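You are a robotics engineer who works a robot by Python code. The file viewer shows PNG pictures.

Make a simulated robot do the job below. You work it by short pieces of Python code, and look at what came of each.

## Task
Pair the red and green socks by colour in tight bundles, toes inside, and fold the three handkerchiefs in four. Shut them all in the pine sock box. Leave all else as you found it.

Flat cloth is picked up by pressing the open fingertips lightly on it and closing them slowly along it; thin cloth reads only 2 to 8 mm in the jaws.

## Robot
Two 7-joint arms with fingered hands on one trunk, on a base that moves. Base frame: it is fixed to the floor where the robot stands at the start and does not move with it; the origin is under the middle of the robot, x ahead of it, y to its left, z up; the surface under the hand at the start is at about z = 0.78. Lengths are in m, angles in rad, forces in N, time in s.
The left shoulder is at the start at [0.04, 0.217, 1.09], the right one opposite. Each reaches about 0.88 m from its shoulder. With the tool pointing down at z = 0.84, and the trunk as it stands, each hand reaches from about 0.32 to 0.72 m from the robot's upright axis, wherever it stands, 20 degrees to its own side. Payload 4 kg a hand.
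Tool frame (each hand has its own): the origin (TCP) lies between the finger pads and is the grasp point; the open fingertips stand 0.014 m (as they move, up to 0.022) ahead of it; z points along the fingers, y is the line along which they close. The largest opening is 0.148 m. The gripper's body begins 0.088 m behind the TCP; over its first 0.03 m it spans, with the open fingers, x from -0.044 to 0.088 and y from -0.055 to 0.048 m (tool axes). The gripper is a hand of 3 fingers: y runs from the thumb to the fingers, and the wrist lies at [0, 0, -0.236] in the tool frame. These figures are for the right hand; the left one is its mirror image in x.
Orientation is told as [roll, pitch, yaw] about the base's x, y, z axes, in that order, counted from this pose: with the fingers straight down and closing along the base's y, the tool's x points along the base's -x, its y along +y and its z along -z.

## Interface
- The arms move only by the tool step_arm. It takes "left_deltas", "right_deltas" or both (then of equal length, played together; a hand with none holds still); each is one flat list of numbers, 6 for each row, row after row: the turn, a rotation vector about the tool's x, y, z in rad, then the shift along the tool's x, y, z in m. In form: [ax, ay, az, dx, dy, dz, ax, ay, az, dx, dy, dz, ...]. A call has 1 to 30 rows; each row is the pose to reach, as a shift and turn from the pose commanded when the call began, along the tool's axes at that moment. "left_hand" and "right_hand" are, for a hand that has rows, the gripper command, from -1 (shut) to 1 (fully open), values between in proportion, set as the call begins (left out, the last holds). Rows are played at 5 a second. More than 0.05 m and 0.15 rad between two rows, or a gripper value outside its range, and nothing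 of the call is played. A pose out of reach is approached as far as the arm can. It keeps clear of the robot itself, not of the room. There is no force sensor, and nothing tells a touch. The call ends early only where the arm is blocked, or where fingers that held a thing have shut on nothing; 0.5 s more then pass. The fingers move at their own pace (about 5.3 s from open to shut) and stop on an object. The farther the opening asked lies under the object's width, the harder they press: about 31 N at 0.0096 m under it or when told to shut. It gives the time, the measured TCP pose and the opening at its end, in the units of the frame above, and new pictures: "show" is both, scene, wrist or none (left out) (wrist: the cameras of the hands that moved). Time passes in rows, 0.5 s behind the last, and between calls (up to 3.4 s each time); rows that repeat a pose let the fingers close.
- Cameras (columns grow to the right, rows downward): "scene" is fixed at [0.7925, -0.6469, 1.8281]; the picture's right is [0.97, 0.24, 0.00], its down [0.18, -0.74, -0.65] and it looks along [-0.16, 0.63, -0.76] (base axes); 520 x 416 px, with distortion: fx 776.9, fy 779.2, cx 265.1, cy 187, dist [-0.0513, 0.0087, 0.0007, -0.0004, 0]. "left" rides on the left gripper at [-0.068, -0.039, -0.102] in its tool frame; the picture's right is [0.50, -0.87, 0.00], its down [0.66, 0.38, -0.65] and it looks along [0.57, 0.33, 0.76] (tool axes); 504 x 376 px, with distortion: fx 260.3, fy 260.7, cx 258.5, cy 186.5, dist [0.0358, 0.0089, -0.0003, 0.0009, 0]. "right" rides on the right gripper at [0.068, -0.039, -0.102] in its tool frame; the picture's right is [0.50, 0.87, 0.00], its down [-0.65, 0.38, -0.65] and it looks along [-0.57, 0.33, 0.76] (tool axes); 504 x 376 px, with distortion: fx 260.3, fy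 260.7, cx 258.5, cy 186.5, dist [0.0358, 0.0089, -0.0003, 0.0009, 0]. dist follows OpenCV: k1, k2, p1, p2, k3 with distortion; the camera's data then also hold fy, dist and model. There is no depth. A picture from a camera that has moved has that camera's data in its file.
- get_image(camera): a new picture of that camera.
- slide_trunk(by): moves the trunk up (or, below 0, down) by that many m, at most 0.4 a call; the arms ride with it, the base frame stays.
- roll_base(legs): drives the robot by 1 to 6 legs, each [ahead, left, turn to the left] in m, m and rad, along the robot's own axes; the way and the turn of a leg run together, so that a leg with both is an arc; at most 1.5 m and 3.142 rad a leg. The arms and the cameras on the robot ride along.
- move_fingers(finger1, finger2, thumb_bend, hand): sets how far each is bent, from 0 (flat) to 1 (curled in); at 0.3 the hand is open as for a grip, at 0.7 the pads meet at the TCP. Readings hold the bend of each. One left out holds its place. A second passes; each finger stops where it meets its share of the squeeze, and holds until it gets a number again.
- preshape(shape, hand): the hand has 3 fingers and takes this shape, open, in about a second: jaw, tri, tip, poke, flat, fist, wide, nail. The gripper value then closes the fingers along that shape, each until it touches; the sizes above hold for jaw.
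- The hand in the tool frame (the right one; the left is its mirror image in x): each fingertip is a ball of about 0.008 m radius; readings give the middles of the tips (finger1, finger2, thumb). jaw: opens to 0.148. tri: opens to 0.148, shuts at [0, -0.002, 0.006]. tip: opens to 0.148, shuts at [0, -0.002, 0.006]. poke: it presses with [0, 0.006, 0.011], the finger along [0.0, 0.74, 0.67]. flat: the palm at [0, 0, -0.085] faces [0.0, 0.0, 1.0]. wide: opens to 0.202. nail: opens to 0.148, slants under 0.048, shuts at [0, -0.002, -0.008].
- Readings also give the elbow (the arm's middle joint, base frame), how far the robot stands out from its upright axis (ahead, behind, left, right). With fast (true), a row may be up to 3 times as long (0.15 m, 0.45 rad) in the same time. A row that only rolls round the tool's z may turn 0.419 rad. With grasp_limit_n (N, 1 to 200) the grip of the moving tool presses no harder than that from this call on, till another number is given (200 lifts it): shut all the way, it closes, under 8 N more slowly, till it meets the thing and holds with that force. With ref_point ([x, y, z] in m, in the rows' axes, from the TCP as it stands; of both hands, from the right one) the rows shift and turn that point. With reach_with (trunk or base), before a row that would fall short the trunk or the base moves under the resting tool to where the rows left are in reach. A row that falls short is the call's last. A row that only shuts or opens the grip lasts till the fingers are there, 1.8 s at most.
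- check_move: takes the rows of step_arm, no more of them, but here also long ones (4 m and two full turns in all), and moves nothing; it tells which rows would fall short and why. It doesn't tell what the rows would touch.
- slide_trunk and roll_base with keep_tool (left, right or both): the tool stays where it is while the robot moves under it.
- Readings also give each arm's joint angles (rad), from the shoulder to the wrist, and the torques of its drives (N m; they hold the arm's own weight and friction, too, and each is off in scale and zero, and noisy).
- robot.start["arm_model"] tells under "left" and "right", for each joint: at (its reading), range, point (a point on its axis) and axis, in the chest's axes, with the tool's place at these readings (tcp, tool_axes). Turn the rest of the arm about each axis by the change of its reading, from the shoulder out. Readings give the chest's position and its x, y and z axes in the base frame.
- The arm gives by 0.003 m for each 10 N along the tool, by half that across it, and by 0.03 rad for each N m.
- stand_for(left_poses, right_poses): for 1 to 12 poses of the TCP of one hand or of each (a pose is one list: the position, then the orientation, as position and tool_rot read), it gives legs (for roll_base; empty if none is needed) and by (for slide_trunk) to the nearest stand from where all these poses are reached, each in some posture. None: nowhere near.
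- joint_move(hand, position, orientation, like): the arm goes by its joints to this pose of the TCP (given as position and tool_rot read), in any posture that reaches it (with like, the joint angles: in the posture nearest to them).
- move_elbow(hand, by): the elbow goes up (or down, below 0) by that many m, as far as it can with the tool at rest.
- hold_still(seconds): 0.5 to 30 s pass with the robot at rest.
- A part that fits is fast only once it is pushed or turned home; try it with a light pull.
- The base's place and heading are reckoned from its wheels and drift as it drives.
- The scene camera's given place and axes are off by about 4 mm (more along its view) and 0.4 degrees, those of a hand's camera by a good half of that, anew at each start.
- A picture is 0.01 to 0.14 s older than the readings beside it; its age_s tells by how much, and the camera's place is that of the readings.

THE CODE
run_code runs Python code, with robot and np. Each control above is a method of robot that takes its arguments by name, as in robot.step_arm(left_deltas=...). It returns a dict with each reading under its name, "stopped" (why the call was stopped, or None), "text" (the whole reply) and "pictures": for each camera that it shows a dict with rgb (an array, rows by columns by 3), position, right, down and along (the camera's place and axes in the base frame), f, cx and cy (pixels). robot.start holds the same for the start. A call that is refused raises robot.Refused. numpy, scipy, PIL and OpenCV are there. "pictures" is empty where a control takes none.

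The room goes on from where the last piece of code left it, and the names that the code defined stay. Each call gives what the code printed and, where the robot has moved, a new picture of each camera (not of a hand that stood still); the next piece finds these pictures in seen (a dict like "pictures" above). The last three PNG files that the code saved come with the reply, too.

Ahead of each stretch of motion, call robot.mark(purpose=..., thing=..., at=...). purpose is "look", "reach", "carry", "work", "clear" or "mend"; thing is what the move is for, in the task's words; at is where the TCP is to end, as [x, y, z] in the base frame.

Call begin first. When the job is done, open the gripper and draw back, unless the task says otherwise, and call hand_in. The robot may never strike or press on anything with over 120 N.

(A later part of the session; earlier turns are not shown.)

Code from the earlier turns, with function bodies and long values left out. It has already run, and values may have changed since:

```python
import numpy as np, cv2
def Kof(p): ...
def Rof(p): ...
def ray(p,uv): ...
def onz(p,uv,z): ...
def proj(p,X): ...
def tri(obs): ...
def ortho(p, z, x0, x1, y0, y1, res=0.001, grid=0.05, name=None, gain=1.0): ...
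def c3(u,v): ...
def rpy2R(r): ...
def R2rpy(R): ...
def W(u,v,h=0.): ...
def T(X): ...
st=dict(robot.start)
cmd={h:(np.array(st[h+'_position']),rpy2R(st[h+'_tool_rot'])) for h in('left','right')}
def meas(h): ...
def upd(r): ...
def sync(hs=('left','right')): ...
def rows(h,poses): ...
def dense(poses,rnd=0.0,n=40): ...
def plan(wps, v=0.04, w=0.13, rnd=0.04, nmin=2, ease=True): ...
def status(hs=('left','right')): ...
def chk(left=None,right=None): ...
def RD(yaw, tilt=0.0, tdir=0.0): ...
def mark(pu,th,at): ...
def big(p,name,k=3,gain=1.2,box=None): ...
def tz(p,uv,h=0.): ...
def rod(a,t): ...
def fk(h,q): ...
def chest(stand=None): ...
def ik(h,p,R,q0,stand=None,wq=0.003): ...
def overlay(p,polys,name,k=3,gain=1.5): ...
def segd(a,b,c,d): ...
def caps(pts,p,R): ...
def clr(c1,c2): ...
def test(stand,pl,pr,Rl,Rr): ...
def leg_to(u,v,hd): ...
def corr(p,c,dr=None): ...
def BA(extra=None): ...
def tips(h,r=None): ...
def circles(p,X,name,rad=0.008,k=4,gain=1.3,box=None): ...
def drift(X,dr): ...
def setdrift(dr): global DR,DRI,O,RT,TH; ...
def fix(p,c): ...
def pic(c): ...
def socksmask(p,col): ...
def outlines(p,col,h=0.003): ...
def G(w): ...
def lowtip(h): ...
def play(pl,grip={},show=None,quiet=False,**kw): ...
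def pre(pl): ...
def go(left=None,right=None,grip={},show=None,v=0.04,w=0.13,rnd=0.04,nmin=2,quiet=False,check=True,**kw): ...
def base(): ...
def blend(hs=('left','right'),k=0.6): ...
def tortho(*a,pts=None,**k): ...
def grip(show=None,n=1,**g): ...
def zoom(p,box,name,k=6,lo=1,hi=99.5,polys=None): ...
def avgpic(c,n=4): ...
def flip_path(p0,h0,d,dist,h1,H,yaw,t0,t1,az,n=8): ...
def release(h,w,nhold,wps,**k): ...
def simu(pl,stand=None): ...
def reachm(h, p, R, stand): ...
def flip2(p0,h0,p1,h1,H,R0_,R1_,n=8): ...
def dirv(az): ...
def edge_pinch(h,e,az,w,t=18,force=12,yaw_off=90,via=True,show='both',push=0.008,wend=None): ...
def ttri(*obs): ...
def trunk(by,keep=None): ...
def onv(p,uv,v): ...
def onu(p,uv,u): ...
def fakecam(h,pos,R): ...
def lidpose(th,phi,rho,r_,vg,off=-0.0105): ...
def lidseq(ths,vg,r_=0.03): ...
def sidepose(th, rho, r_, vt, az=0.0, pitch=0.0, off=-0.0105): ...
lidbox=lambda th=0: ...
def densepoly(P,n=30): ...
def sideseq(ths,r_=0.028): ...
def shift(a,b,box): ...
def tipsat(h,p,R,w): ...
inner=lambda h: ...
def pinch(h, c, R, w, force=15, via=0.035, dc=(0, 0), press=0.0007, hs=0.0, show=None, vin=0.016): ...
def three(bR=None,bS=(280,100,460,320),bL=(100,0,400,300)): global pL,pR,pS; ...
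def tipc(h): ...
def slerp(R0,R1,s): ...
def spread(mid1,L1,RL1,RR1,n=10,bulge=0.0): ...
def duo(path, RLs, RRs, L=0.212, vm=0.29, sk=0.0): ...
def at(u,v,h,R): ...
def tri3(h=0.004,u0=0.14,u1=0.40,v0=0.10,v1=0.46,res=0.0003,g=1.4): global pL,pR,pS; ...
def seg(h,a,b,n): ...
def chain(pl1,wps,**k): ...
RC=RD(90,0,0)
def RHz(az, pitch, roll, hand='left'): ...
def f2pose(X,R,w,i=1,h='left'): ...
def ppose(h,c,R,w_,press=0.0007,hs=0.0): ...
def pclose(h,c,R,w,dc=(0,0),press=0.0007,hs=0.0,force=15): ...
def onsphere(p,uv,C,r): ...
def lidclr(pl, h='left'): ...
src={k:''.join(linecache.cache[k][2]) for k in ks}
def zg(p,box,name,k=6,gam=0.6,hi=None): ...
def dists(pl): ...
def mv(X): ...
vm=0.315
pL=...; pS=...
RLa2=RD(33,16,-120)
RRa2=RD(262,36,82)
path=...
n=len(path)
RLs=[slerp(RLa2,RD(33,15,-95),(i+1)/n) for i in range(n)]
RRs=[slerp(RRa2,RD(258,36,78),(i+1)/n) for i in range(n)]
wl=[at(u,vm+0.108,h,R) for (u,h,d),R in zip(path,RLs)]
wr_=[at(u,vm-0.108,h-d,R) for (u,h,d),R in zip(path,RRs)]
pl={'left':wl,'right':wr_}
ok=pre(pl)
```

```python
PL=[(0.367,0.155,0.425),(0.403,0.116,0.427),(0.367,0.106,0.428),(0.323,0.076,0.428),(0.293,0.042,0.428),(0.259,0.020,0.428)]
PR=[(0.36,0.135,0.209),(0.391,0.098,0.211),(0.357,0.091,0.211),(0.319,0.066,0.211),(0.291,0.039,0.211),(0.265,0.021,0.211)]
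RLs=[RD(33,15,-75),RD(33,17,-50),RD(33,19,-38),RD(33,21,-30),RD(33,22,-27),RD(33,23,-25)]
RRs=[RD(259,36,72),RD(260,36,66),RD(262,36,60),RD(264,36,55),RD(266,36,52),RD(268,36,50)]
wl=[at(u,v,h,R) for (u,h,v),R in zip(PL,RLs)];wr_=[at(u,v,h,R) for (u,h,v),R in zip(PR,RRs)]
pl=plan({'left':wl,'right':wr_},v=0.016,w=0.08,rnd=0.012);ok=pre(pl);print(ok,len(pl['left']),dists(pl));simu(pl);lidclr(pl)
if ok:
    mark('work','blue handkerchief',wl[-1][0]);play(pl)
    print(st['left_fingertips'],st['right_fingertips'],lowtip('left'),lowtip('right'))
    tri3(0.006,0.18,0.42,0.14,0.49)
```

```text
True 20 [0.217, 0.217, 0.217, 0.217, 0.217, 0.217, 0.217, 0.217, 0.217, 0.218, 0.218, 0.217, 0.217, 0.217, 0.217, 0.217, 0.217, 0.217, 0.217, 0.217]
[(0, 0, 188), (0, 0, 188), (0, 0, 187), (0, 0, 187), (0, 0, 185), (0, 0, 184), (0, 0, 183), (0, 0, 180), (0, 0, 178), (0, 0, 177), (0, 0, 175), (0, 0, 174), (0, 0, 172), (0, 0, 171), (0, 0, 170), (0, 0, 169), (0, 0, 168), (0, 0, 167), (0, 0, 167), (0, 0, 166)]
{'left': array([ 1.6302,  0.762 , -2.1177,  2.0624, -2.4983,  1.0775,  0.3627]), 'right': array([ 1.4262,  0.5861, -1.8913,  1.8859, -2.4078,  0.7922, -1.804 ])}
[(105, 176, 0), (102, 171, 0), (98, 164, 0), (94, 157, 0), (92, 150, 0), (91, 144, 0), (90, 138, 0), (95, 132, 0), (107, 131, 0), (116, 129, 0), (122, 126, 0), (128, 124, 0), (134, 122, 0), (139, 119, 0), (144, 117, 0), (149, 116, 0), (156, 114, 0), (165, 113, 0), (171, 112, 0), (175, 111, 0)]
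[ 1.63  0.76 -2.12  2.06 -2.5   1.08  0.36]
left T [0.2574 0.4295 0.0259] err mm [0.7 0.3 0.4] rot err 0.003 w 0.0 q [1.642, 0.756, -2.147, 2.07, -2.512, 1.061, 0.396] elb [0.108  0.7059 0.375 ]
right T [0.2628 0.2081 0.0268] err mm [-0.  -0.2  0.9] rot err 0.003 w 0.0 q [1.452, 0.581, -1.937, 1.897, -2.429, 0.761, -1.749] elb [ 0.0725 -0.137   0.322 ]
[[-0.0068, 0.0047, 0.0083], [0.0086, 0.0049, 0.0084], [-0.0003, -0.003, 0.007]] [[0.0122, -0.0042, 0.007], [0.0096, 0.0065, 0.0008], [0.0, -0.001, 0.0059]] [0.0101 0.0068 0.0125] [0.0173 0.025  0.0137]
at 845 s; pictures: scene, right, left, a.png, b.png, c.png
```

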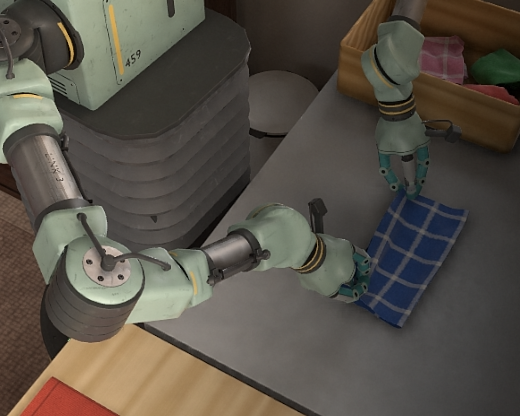

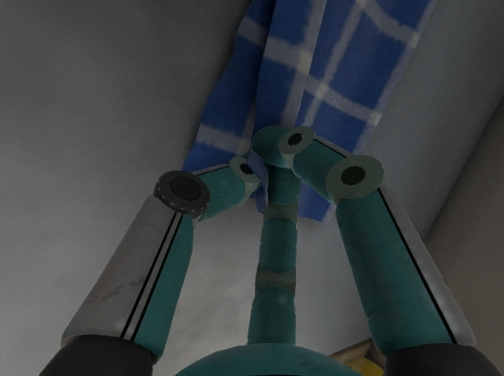

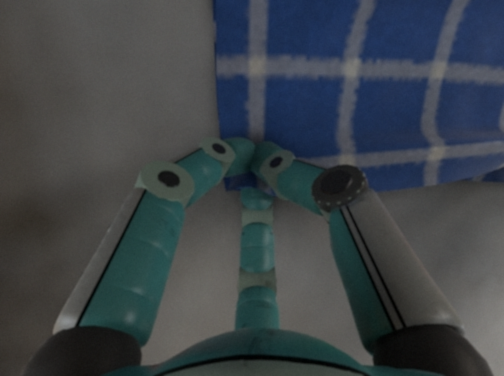

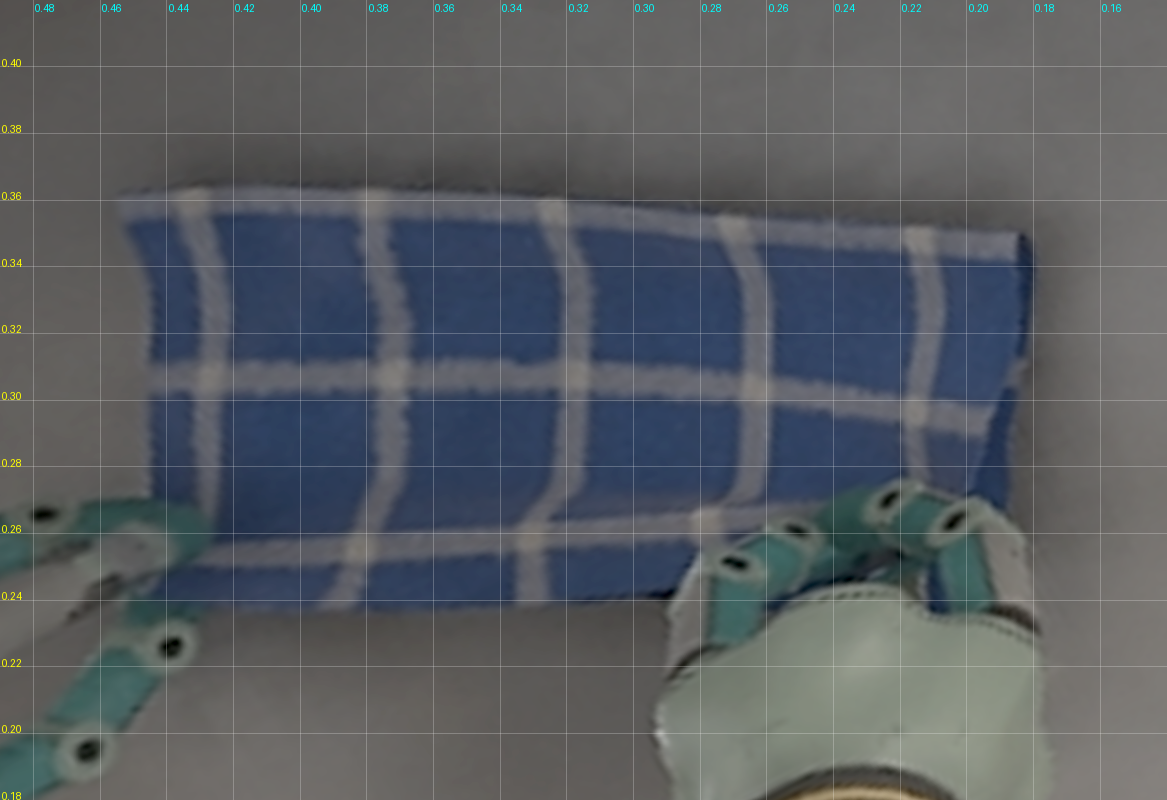

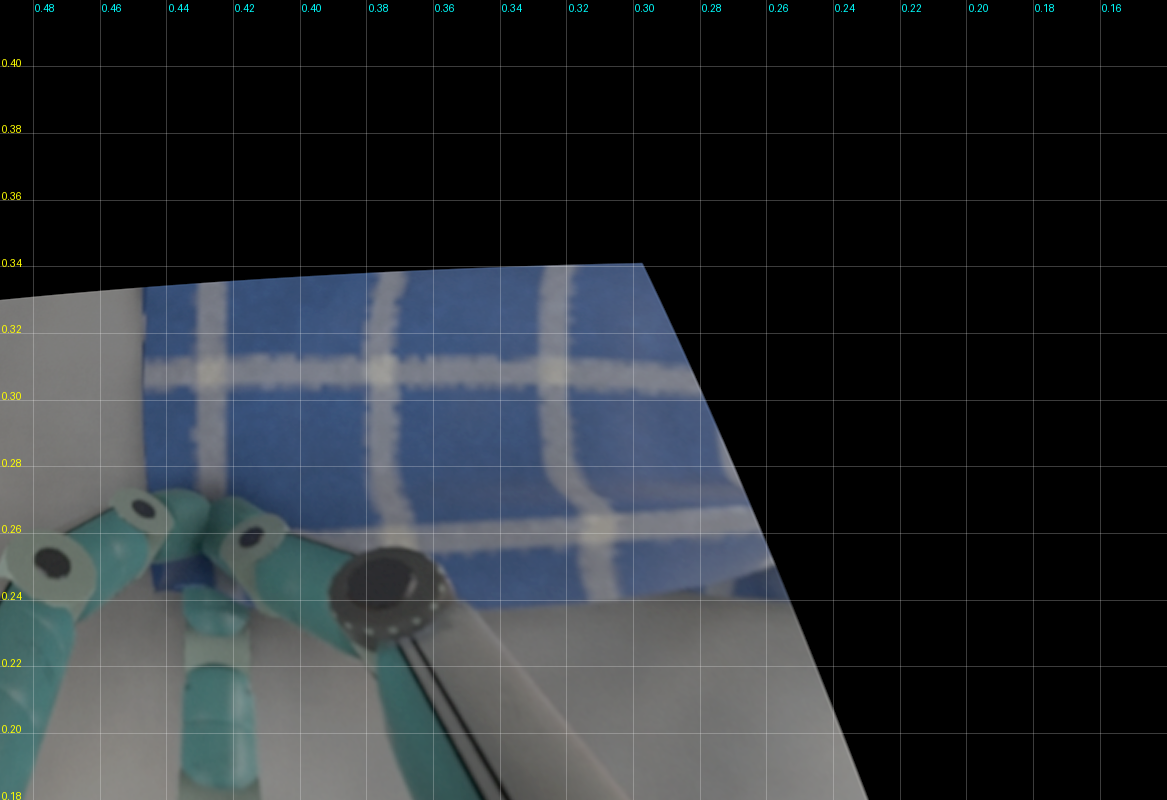

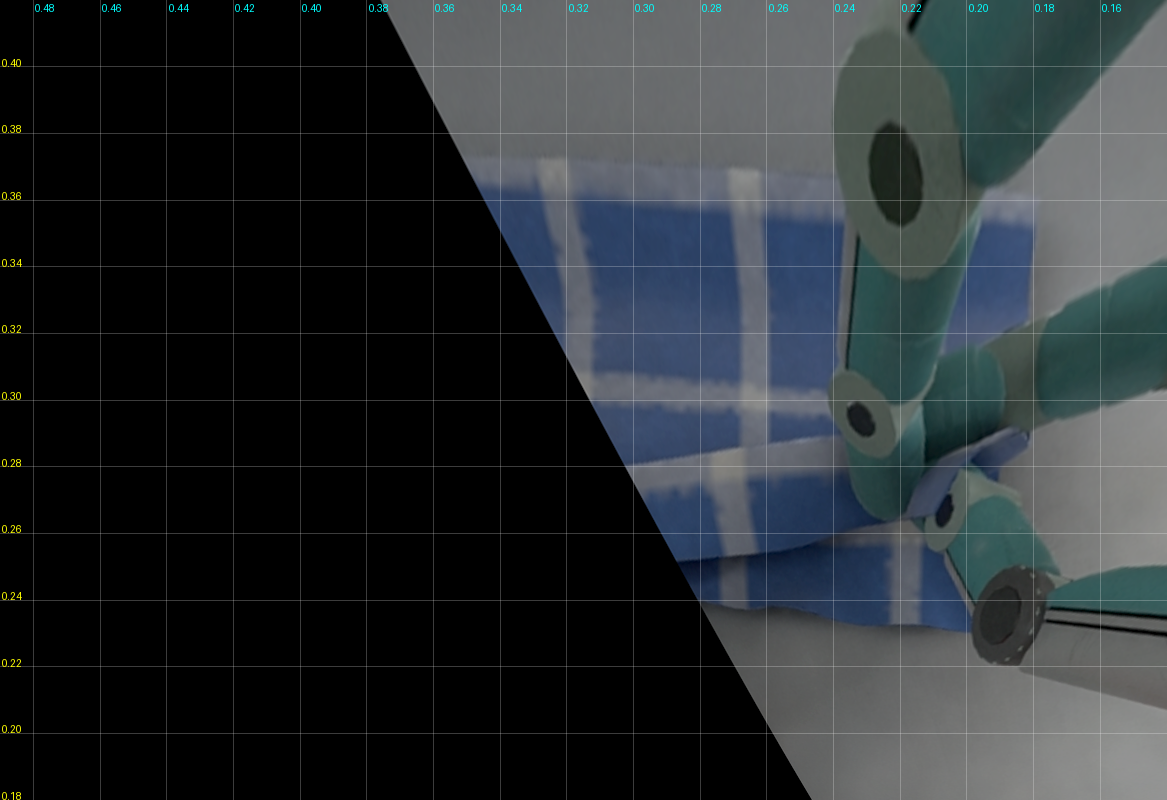

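```python
RLx=cmd['left'][1];RRx=cmd['right'][1]
L0=T(tipc('left'));R0=T(tipc('right'))
pl1={'left':[at(*(L0+np.array([-0.0012*i,0.0005*i,0.0014*i])),RLx) for i in range(1,7)],
     'right':[at(*(R0+np.array([-0.002*i,-0.0012*i,0.002*i])),RRx) for i in range(1,7)]}
wl=[at(L0[0]-0.03,L0[1]+0.012,0.044,RLx),at(0.255,0.42,0.09,RD(50,14,-25)),at(0.35,0.325,0.09,RC)]
wr_=[at(R0[0]-0.042,R0[1]-0.026,0.045,RRx),at(0.21,0.13,0.095,RD(240,32,50)),at(0.22,0.07,0.145,RD(200,26,50))]
pl=chain(pl1,{'left':wl,'right':wr_},v=0.022,w=0.11,rnd=0.025)
ok=pre(pl);print(ok,len(pl['left']));simu(pl)
if ok:
    mark('clear','blue handkerchief',wl[-1][0]);play(pl,grip={'left':G(0.0475),'right':G(0.04)})
    tri3(0.008,0.18,0.42,0.14,0.49)
```

```text
True 21
[(0, 0, 168), (0, 0, 170), (0, 0, 171), (0, 0, 173), (0, 0, 175), (0, 0, 176), (0, 0, 182), (0, 0, 194), (0, 0, 205), (0, 0, 211), (0, 0, 218), (0, 0, 224), (0, 0, 230), (0, 0, 229), (0, 0, 224), (0, 0, 220), (0, 0, 218), (0, 0, 216), (0, 0, 216), (0, 0, 217), (0, 0, 217)]
{'left': array([ 1.6794,  0.2456, -1.9387,  1.1719, -1.7888,  1.5489,  0.5016]), 'right': array([ 1.6792,  0.9479, -1.7437,  2.0659, -1.9648,  1.197 , -1.1925])}
left T [0.3505 0.3255 0.096 ] err mm [0.6 0.3 0. ] rot err 0.004 w 0.0475 q [1.679, 0.257, -1.943, 1.206, -1.796, 1.531, 0.532] elb [0.1706 0.5335 0.399 ]
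right T [0.2189 0.0675 0.1512] err mm [ 0.4 -0.6  0.8] rot err 0.005 w 0.0398 q [1.672, 0.953, -1.744, 2.086, -1.99, 1.197, -1.175] elb [-0.0175 -0.2334  0.39  ]
at 851 s; pictures: scene, right, left, a.png, b.png, c.png
```

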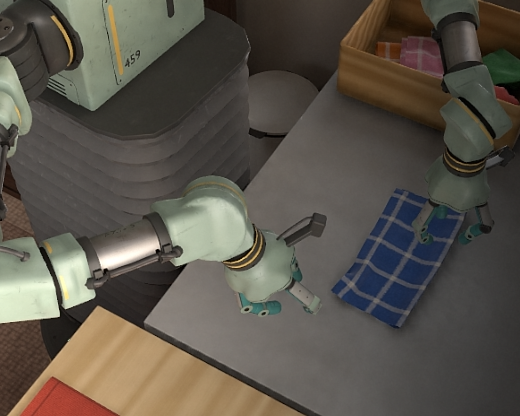

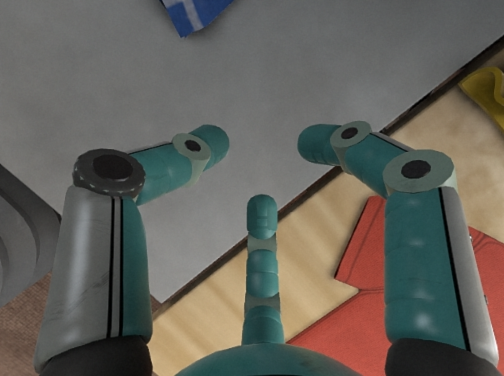

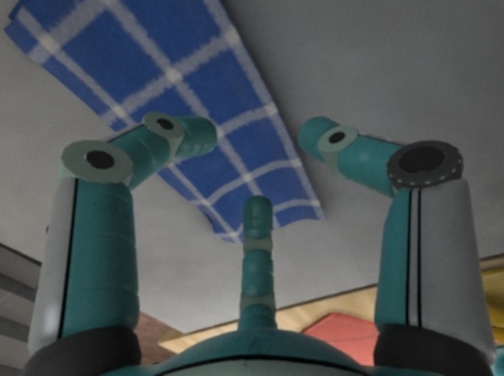

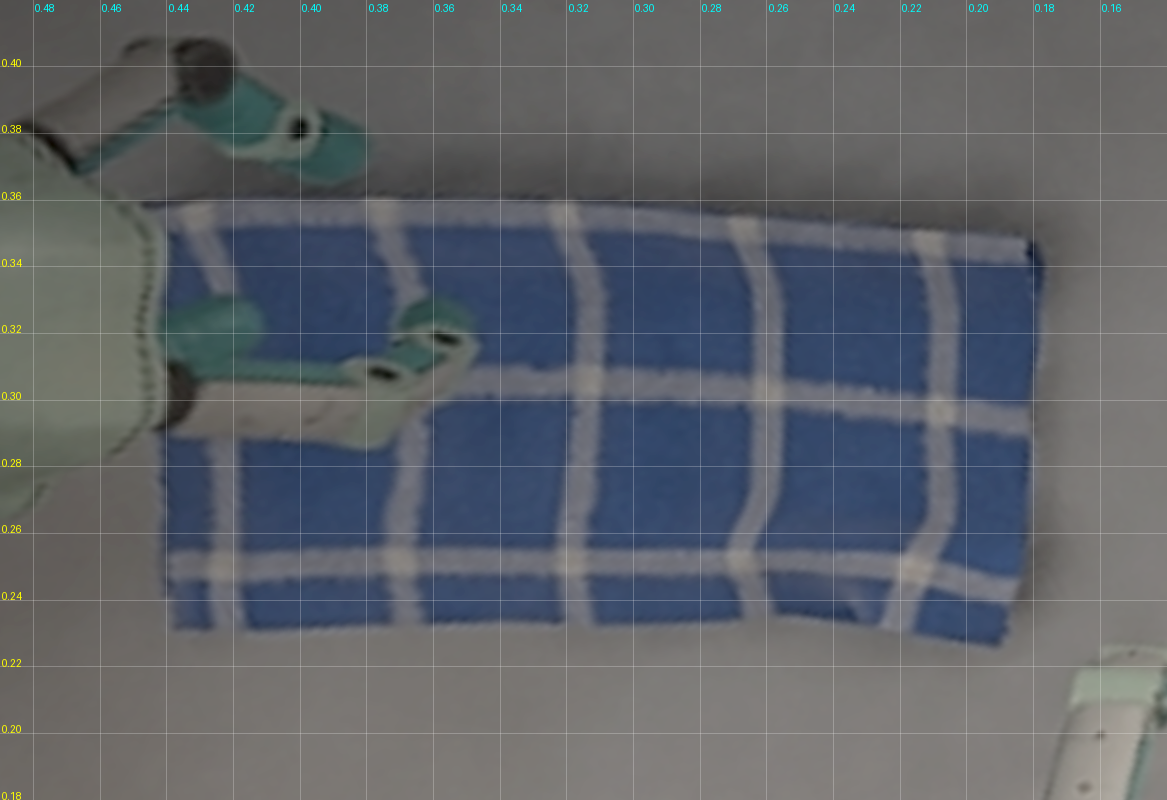

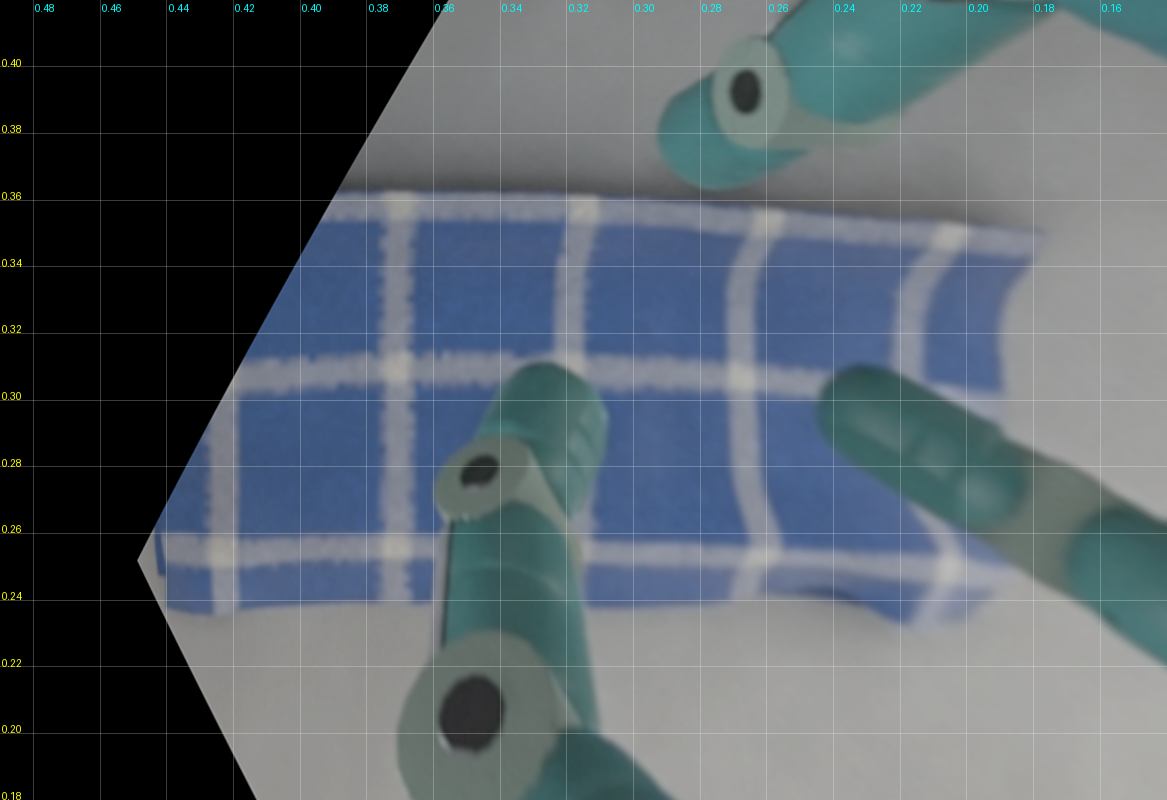

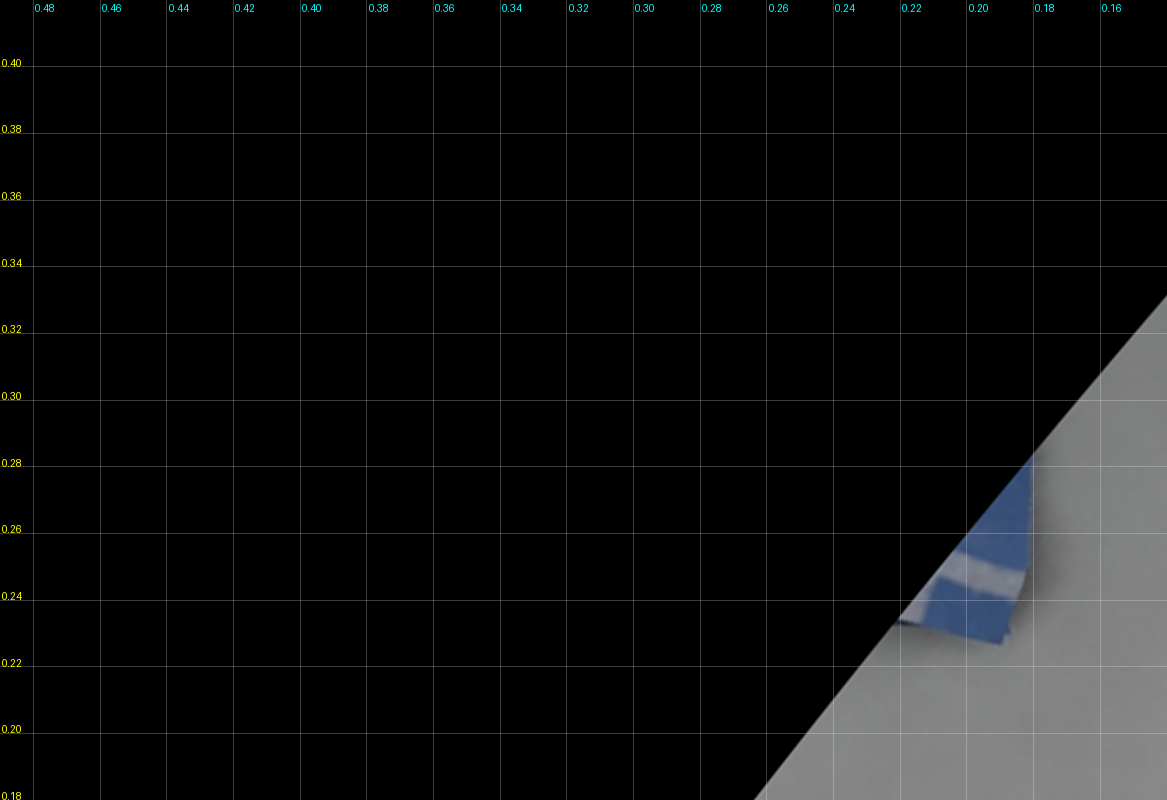

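```python
RC3=RD(88)
mark('reach','blue handkerchief',W(0.355,0.3145,0.015))
r=pinch('left',(0.3665,0.3143),RC3,0.0475,via=0.03,dc=(-0.012,0),press=0.002)
pL=avgpic('left');pS=avgpic('scene');zoom(pL,(110,20,400,280),'a.png',k=4);zoom(pS,(320,170,500,340),'b.png',k=6)
```

```text
left T [0.3677 0.3149 0.0163] err mm [1.3 0.3 2.1] rot err 0.007 w 0.0475 q [1.517, 0.161, -1.955, 0.972, -1.805, 1.438, 0.433] elb [0.1713 0.4983 0.34  ]
[0.0036 0.0027 0.0016]
left T [0.3563 0.3143 0.0162] err mm [ 1.7 -0.5  2. ] rot err 0.006 w 0.0 q [1.525, 0.187, -1.957, 1.058, -1.824, 1.424, 0.497] elb [0.1717 0.5078 0.344 ]
[[-0.0058, 0.0048, 0.0047], [0.0061, 0.0043, 0.006], [0.0003, -0.0029, 0.0065]] [0.0035 0.0022 0.0017]
at 856 s; pictures: scene, left, a.png, b.png
```

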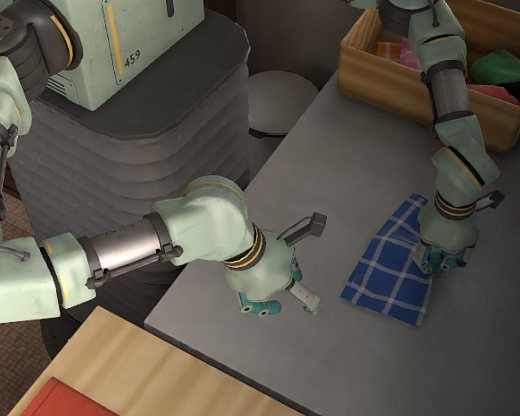

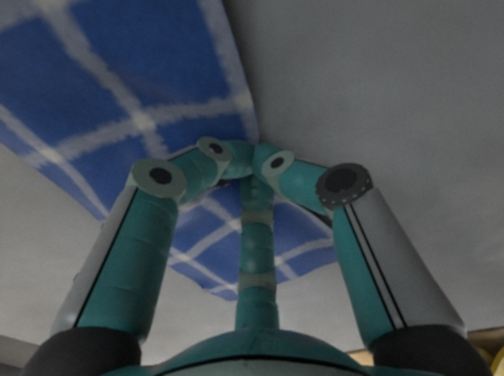

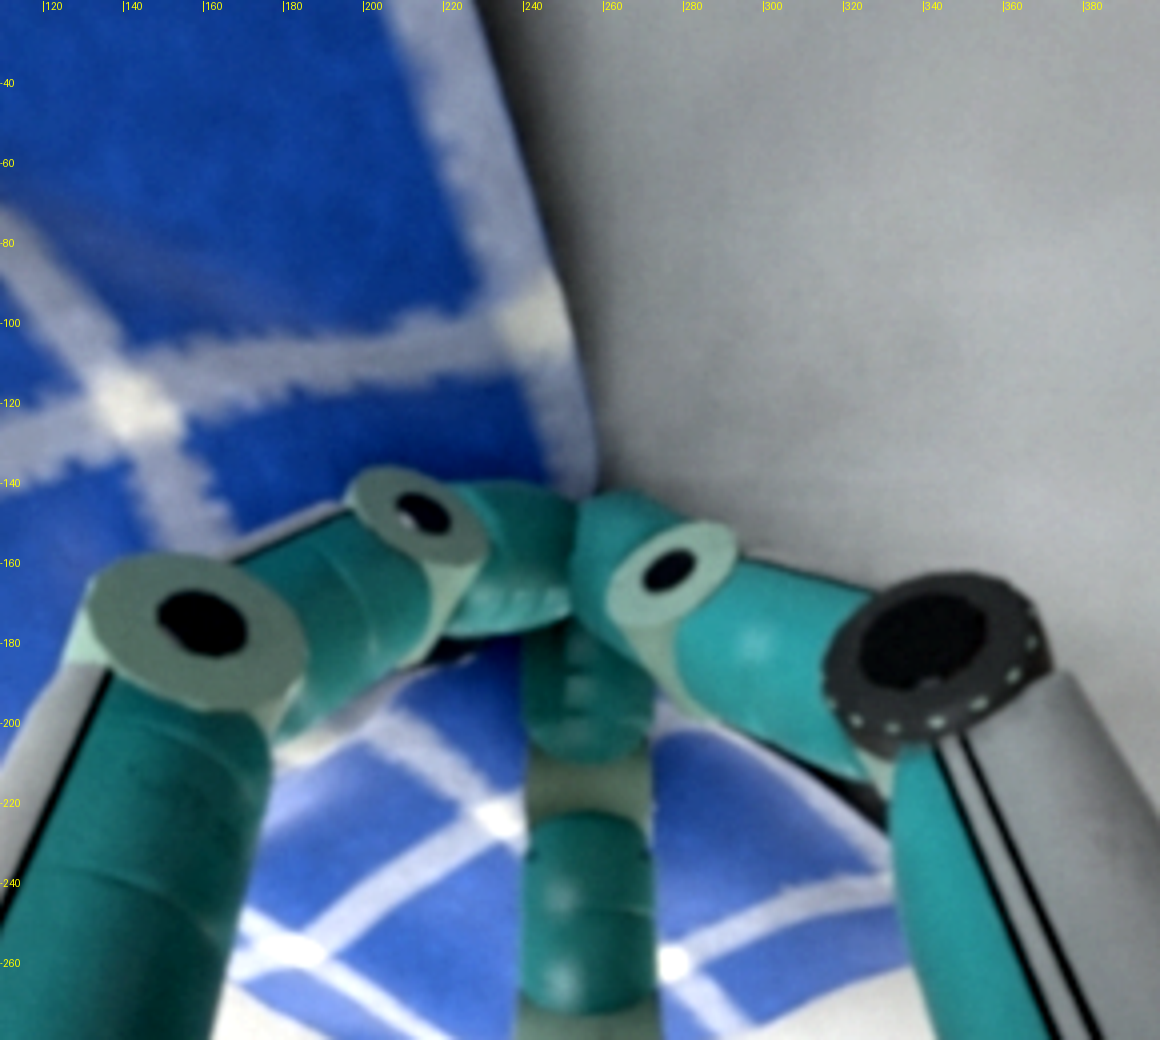

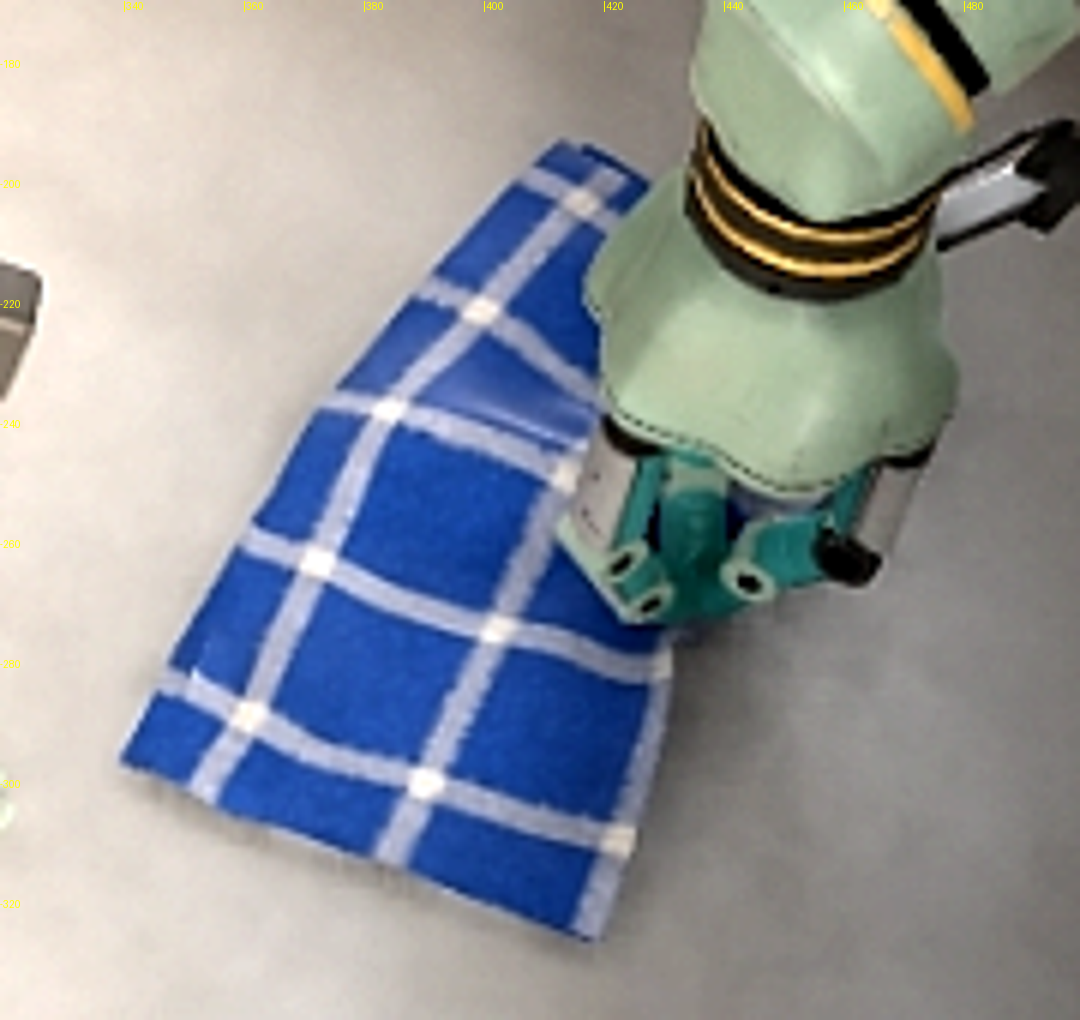

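```python
mark('work','blue handkerchief',W(0.355,0.3145,0.045))
go(left=at(0.355,0.3145,0.042,RC3),v=0.01)
print(st['left_fingertips'])
pL=avgpic('left');pS=avgpic('scene');zoom(pL,(110,20,400,280),'a.png',k=4);zoom(pS,(320,170,500,340),'b.png',k=6)
```

```text
left T [0.3562 0.3152 0.0483] err mm [1.4 0.3 0.3] rot err 0.007 w 0.0 q [1.587, 0.204, -1.951, 1.103, -1.808, 1.471, 0.496] elb [0.1729 0.5144 0.366 ]
[[-0.0078, 0.0056, 0.0042], [0.0081, 0.0047, 0.0062], [0.0, -0.0048, 0.0057]]
at 858 s; pictures: scene, left, a.png, b.png
```

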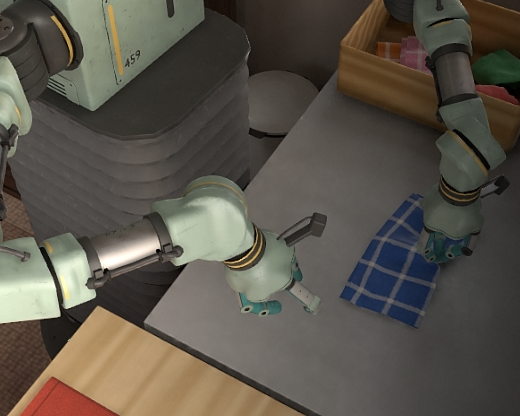

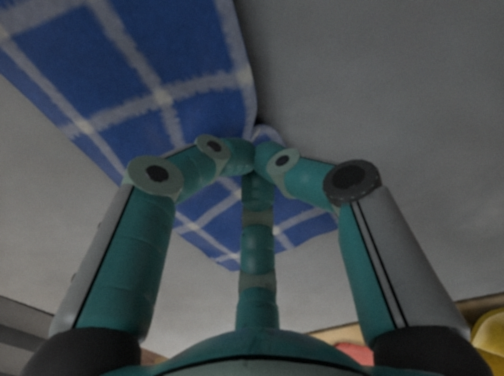

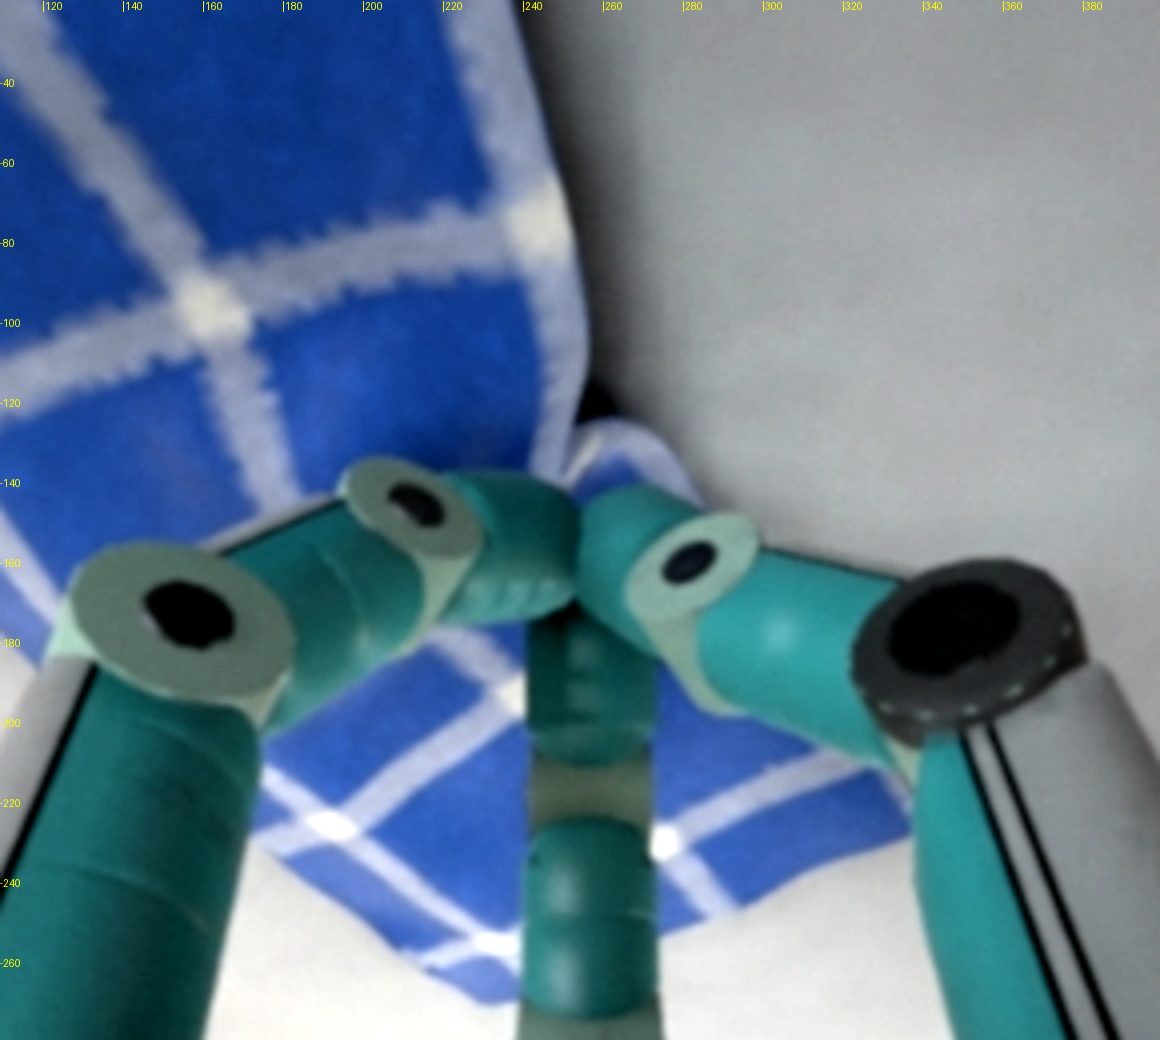

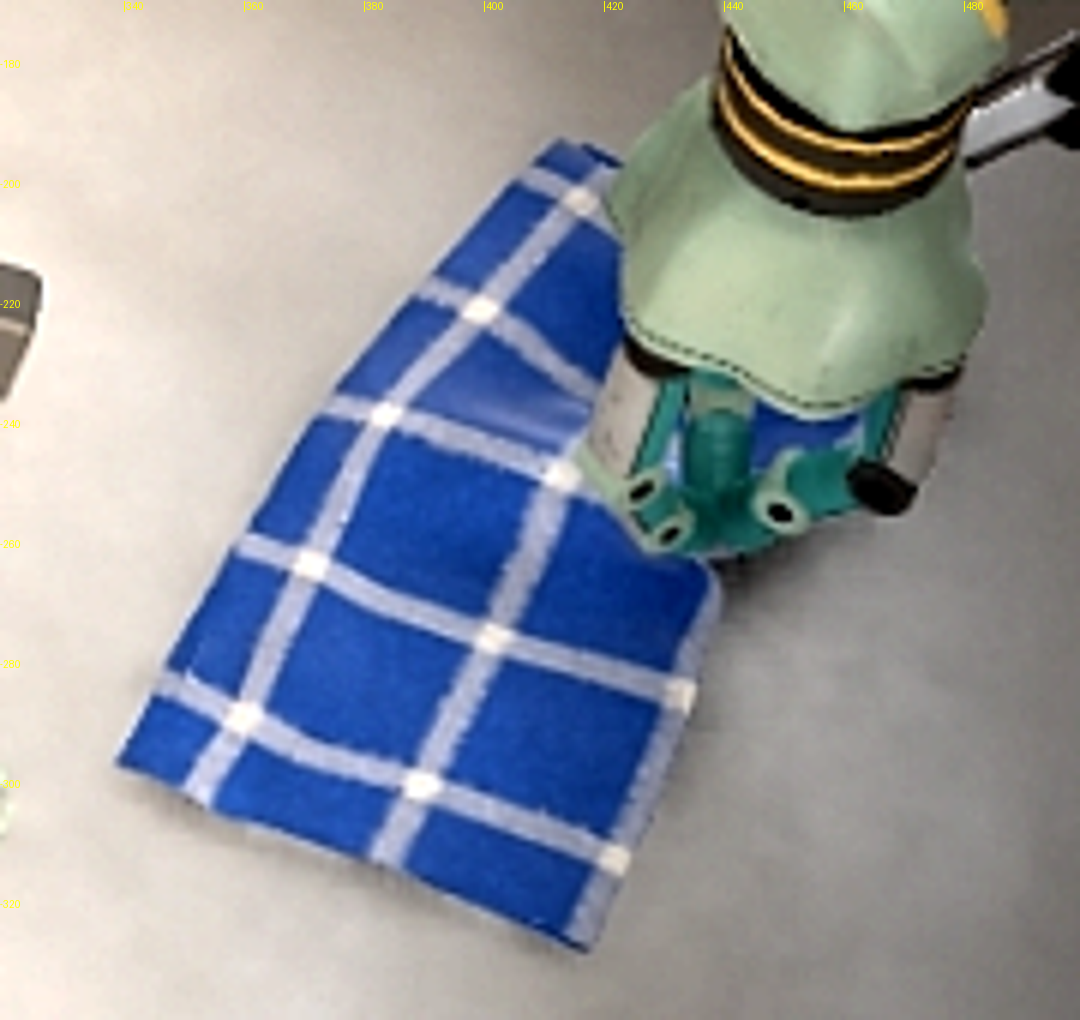

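```python
print(src['code123'][:700]);print(src['code124'][:500])
mark('mend','blue handkerchief',W(0.36,0.3145,0.05))
pLa=pL
go(left=at(0.362,0.3145,0.055,RC3),grip={'left':G(0.042)},v=0.004,nmin=6)
pL=avgpic('left');pS=avgpic('scene');zoom(pL,(150,40,370,240),'a.png',k=5);tortho(pL,0.012,0.26,0.41,0.22,0.41,0.0002,0.01,'c.png',1.4);zoom(pS,(390,210,490,310),'b.png',k=9)
```

```text
pinch('left',(0.3535,0.2685),RC,0.0475,force=15,via=0,dc=(-0.012,0),press=0.002)
pL=avgpic('left');zoom(pL,(100,0,420,260),'a.png',k=3)
pS=avgpic('scene');zoom(pS,(310,180,480,340),'c.png',k=6)

mark('work','orange handkerchief',W(0.36,0.27,0.09))
go(left=[at(0.345,0.2685,0.04,RC),at(0.358,0.269,0.085,RC)],v=0.014,rnd=0.02)
pL=avgpic('left');zoom(pL,(0,0,420,300),'a.png',k=3)
pR=avgpic('right');zoom(pR,(0,0,220,180),'b.png',k=5)
pS=avgpic('scene');zoom(pS,(310,180,480,340),'c.png',k=6)

left T [0.3631 0.315  0.0613] err mm [1.2 0.1 0.3] rot err 0.007 w 0.0432 q [1.606, 0.194, -1.95, 1.07, -1.794, 1.497, 0.457] elb [0.1731 0.5103 0.373 ]
at 859 s; pictures: scene, left, a.png, c.png, b.png
```

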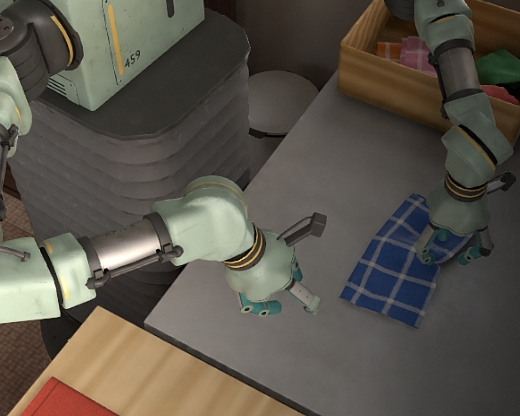

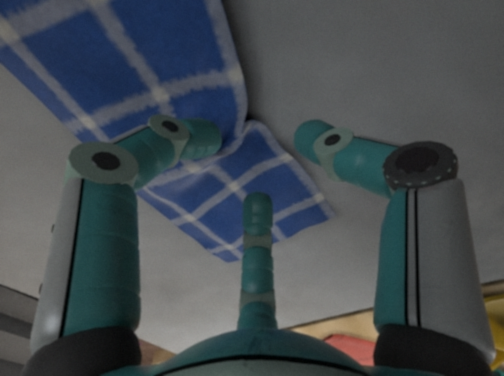

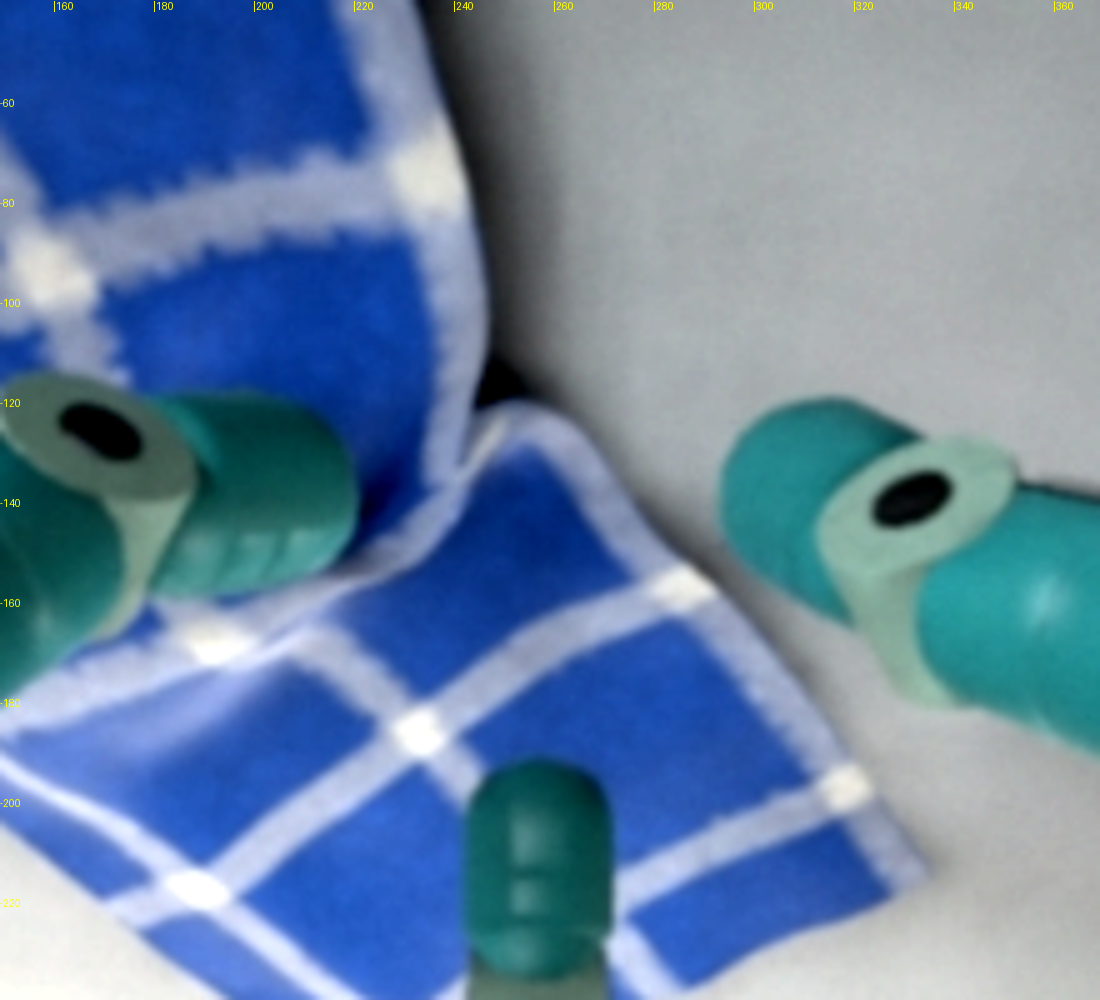

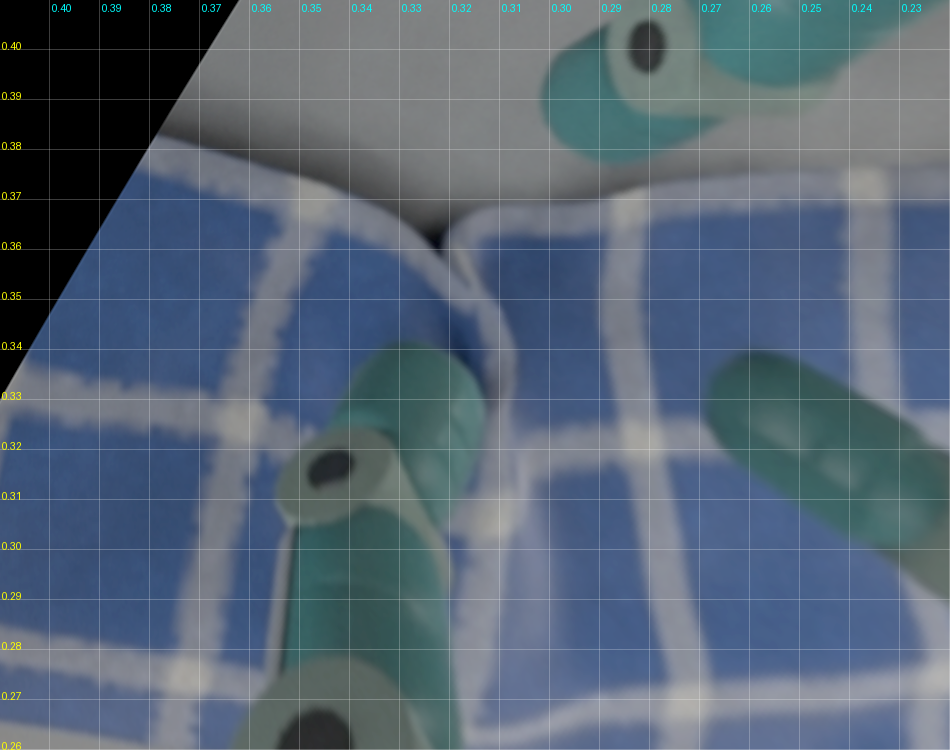

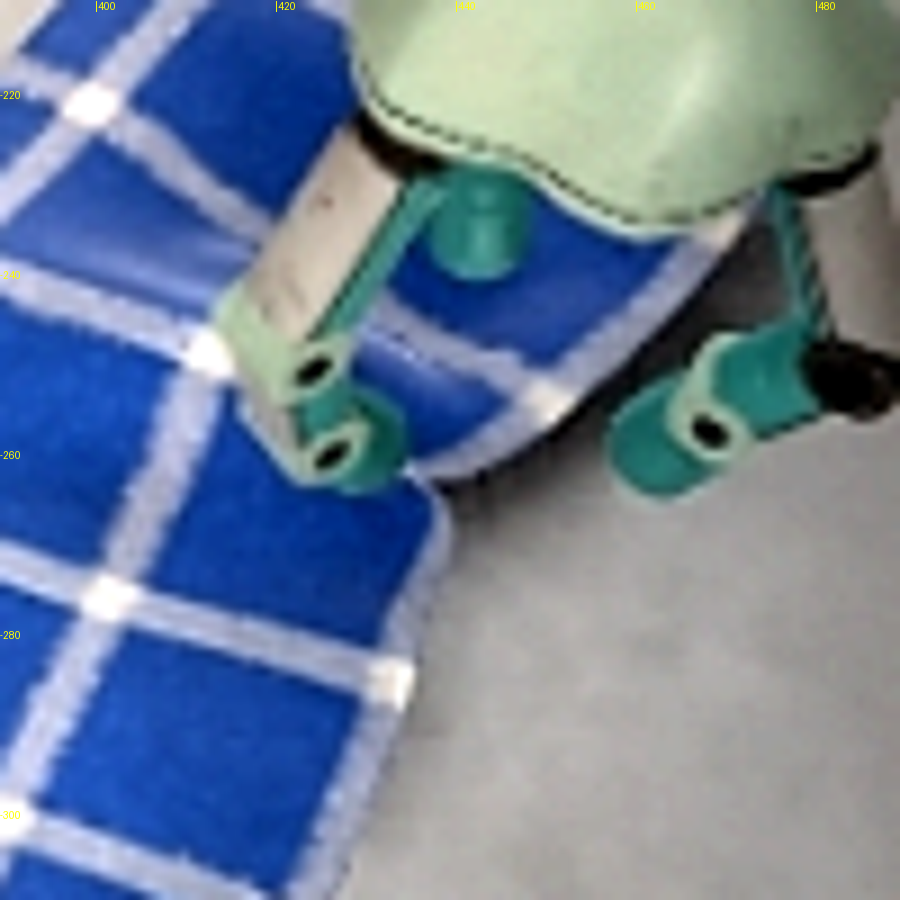

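```python
ttri((pL,(192,167)),(pS,(412,248.5)))
ttri((pL,(246,127)),(pS,(434.5,261.5)))
ttri((pL,(252,121)),(pS,(438.5,266)))
ttri((pL,(285,157)),(pS,(432.5,285)))
ttri((pL,(235,75)),(pS,(450,254)))
ttri((pL,(233,186)),(pS,(401.5,276)))
ttri((pL,(246,127)),(pLa,(256,131)))
for h in (0.012,0.018,0.024,0.03): print(h,tz(pL,(246,127),h).round(4),tz(pL,(235,143),h).round(4),tz(pL,(222,154),h).round(4))
```

```text
[0.3114 0.3171 0.0223] [array([-2.8,  1. ]), array([0.7, 1. ])]
[0.3538 0.3185 0.0123] [array([-5.1,  2.5]), array([1.8, 1.4])]
[0.3601 0.3178 0.0074] [array([-2.,  1.]), array([0.7, 0.6])]
[0.3649 0.2803 0.0051] [array([-1.6,  0.8]), array([0.7, 0.5])]
[0.3679 0.3476 0.0102] [array([-2. ,  1.1]), array([0.6, 0.5])]
[0.3139 0.2745 0.0006] [array([-1.4,  0.6]), array([0.5, 0.6])]
[0.3603 0.3217 0.0198] [array([ 0.3, -0.8]), array([-0.3,  0.8])]
0.012 [0.3574 0.3181 0.012 ] [0.3446 0.3122 0.012 ] [0.3319 0.3097 0.012 ]
0.018 [0.3593 0.3206 0.018 ] [0.3471 0.3149 0.018 ] [0.3349 0.3125 0.018 ]
0.024 [0.3613 0.3231 0.024 ] [0.3495 0.3176 0.024 ] [0.3378 0.3154 0.024 ]
0.03 [0.3632 0.3257 0.03  ] [0.3519 0.3204 0.03  ] [0.3407 0.3182 0.03  ]
at 859 s; pictures: none, as the robot has not moved
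```

```python
RJ=RD(118)
c=(0.3465,0.321)
print(T(tipsat('left',*ppose('left',c,RJ,0.034,0.0,0.001),0.034)))
mark('mend','blue handkerchief',W(0.346,0.316,0.013))
p0=ppose('left',c,RJ,0.034,0.0,0.001)
go(left=[(p0[0]+np.array([0,0,0.028]),RJ),p0],v=0.012,w=0.11,rnd=0.008,grip={'left':G(0.034)});print(lowtip('left'))
pclose('left',c,RJ,0.034,dc=(0,-0.005),press=0.0,hs=0.001)
pL=avgpic('left');pS=avgpic('scene');zoom(pL,(150,60,370,260),'a.png',k=5);zoom(pS,(370,200,490,320),'b.png',k=8)
```

```text
[[0.3253 0.3342 0.0112]
 [0.3456 0.296  0.0112]
 [0.3686 0.3327 0.0112]]
left T [0.3473 0.3214 0.0175] err mm [0.8 0.1 0.3] rot err 0.003 w 0.0345 q [1.524, 0.227, -1.93, 1.133, -1.868, 1.44, 1.054] elb [0.1707 0.5221 0.344 ]
[0.0032 0.0039 0.0036]
left T [0.3475 0.3173 0.0187] err mm [1.3 0.9 1.5] rot err 0.003 w 0.0 q [1.524, 0.216, -1.93, 1.124, -1.866, 1.442, 1.054] elb [0.1718 0.5182 0.344 ]
[[-0.0073, 0.0042, 0.0077], [0.0096, 0.007, 0.0071], [0.0009, -0.0069, 0.0068]] [0.003  0.0036 0.0039]
at 866 s; pictures: scene, left, a.png, b.png
```

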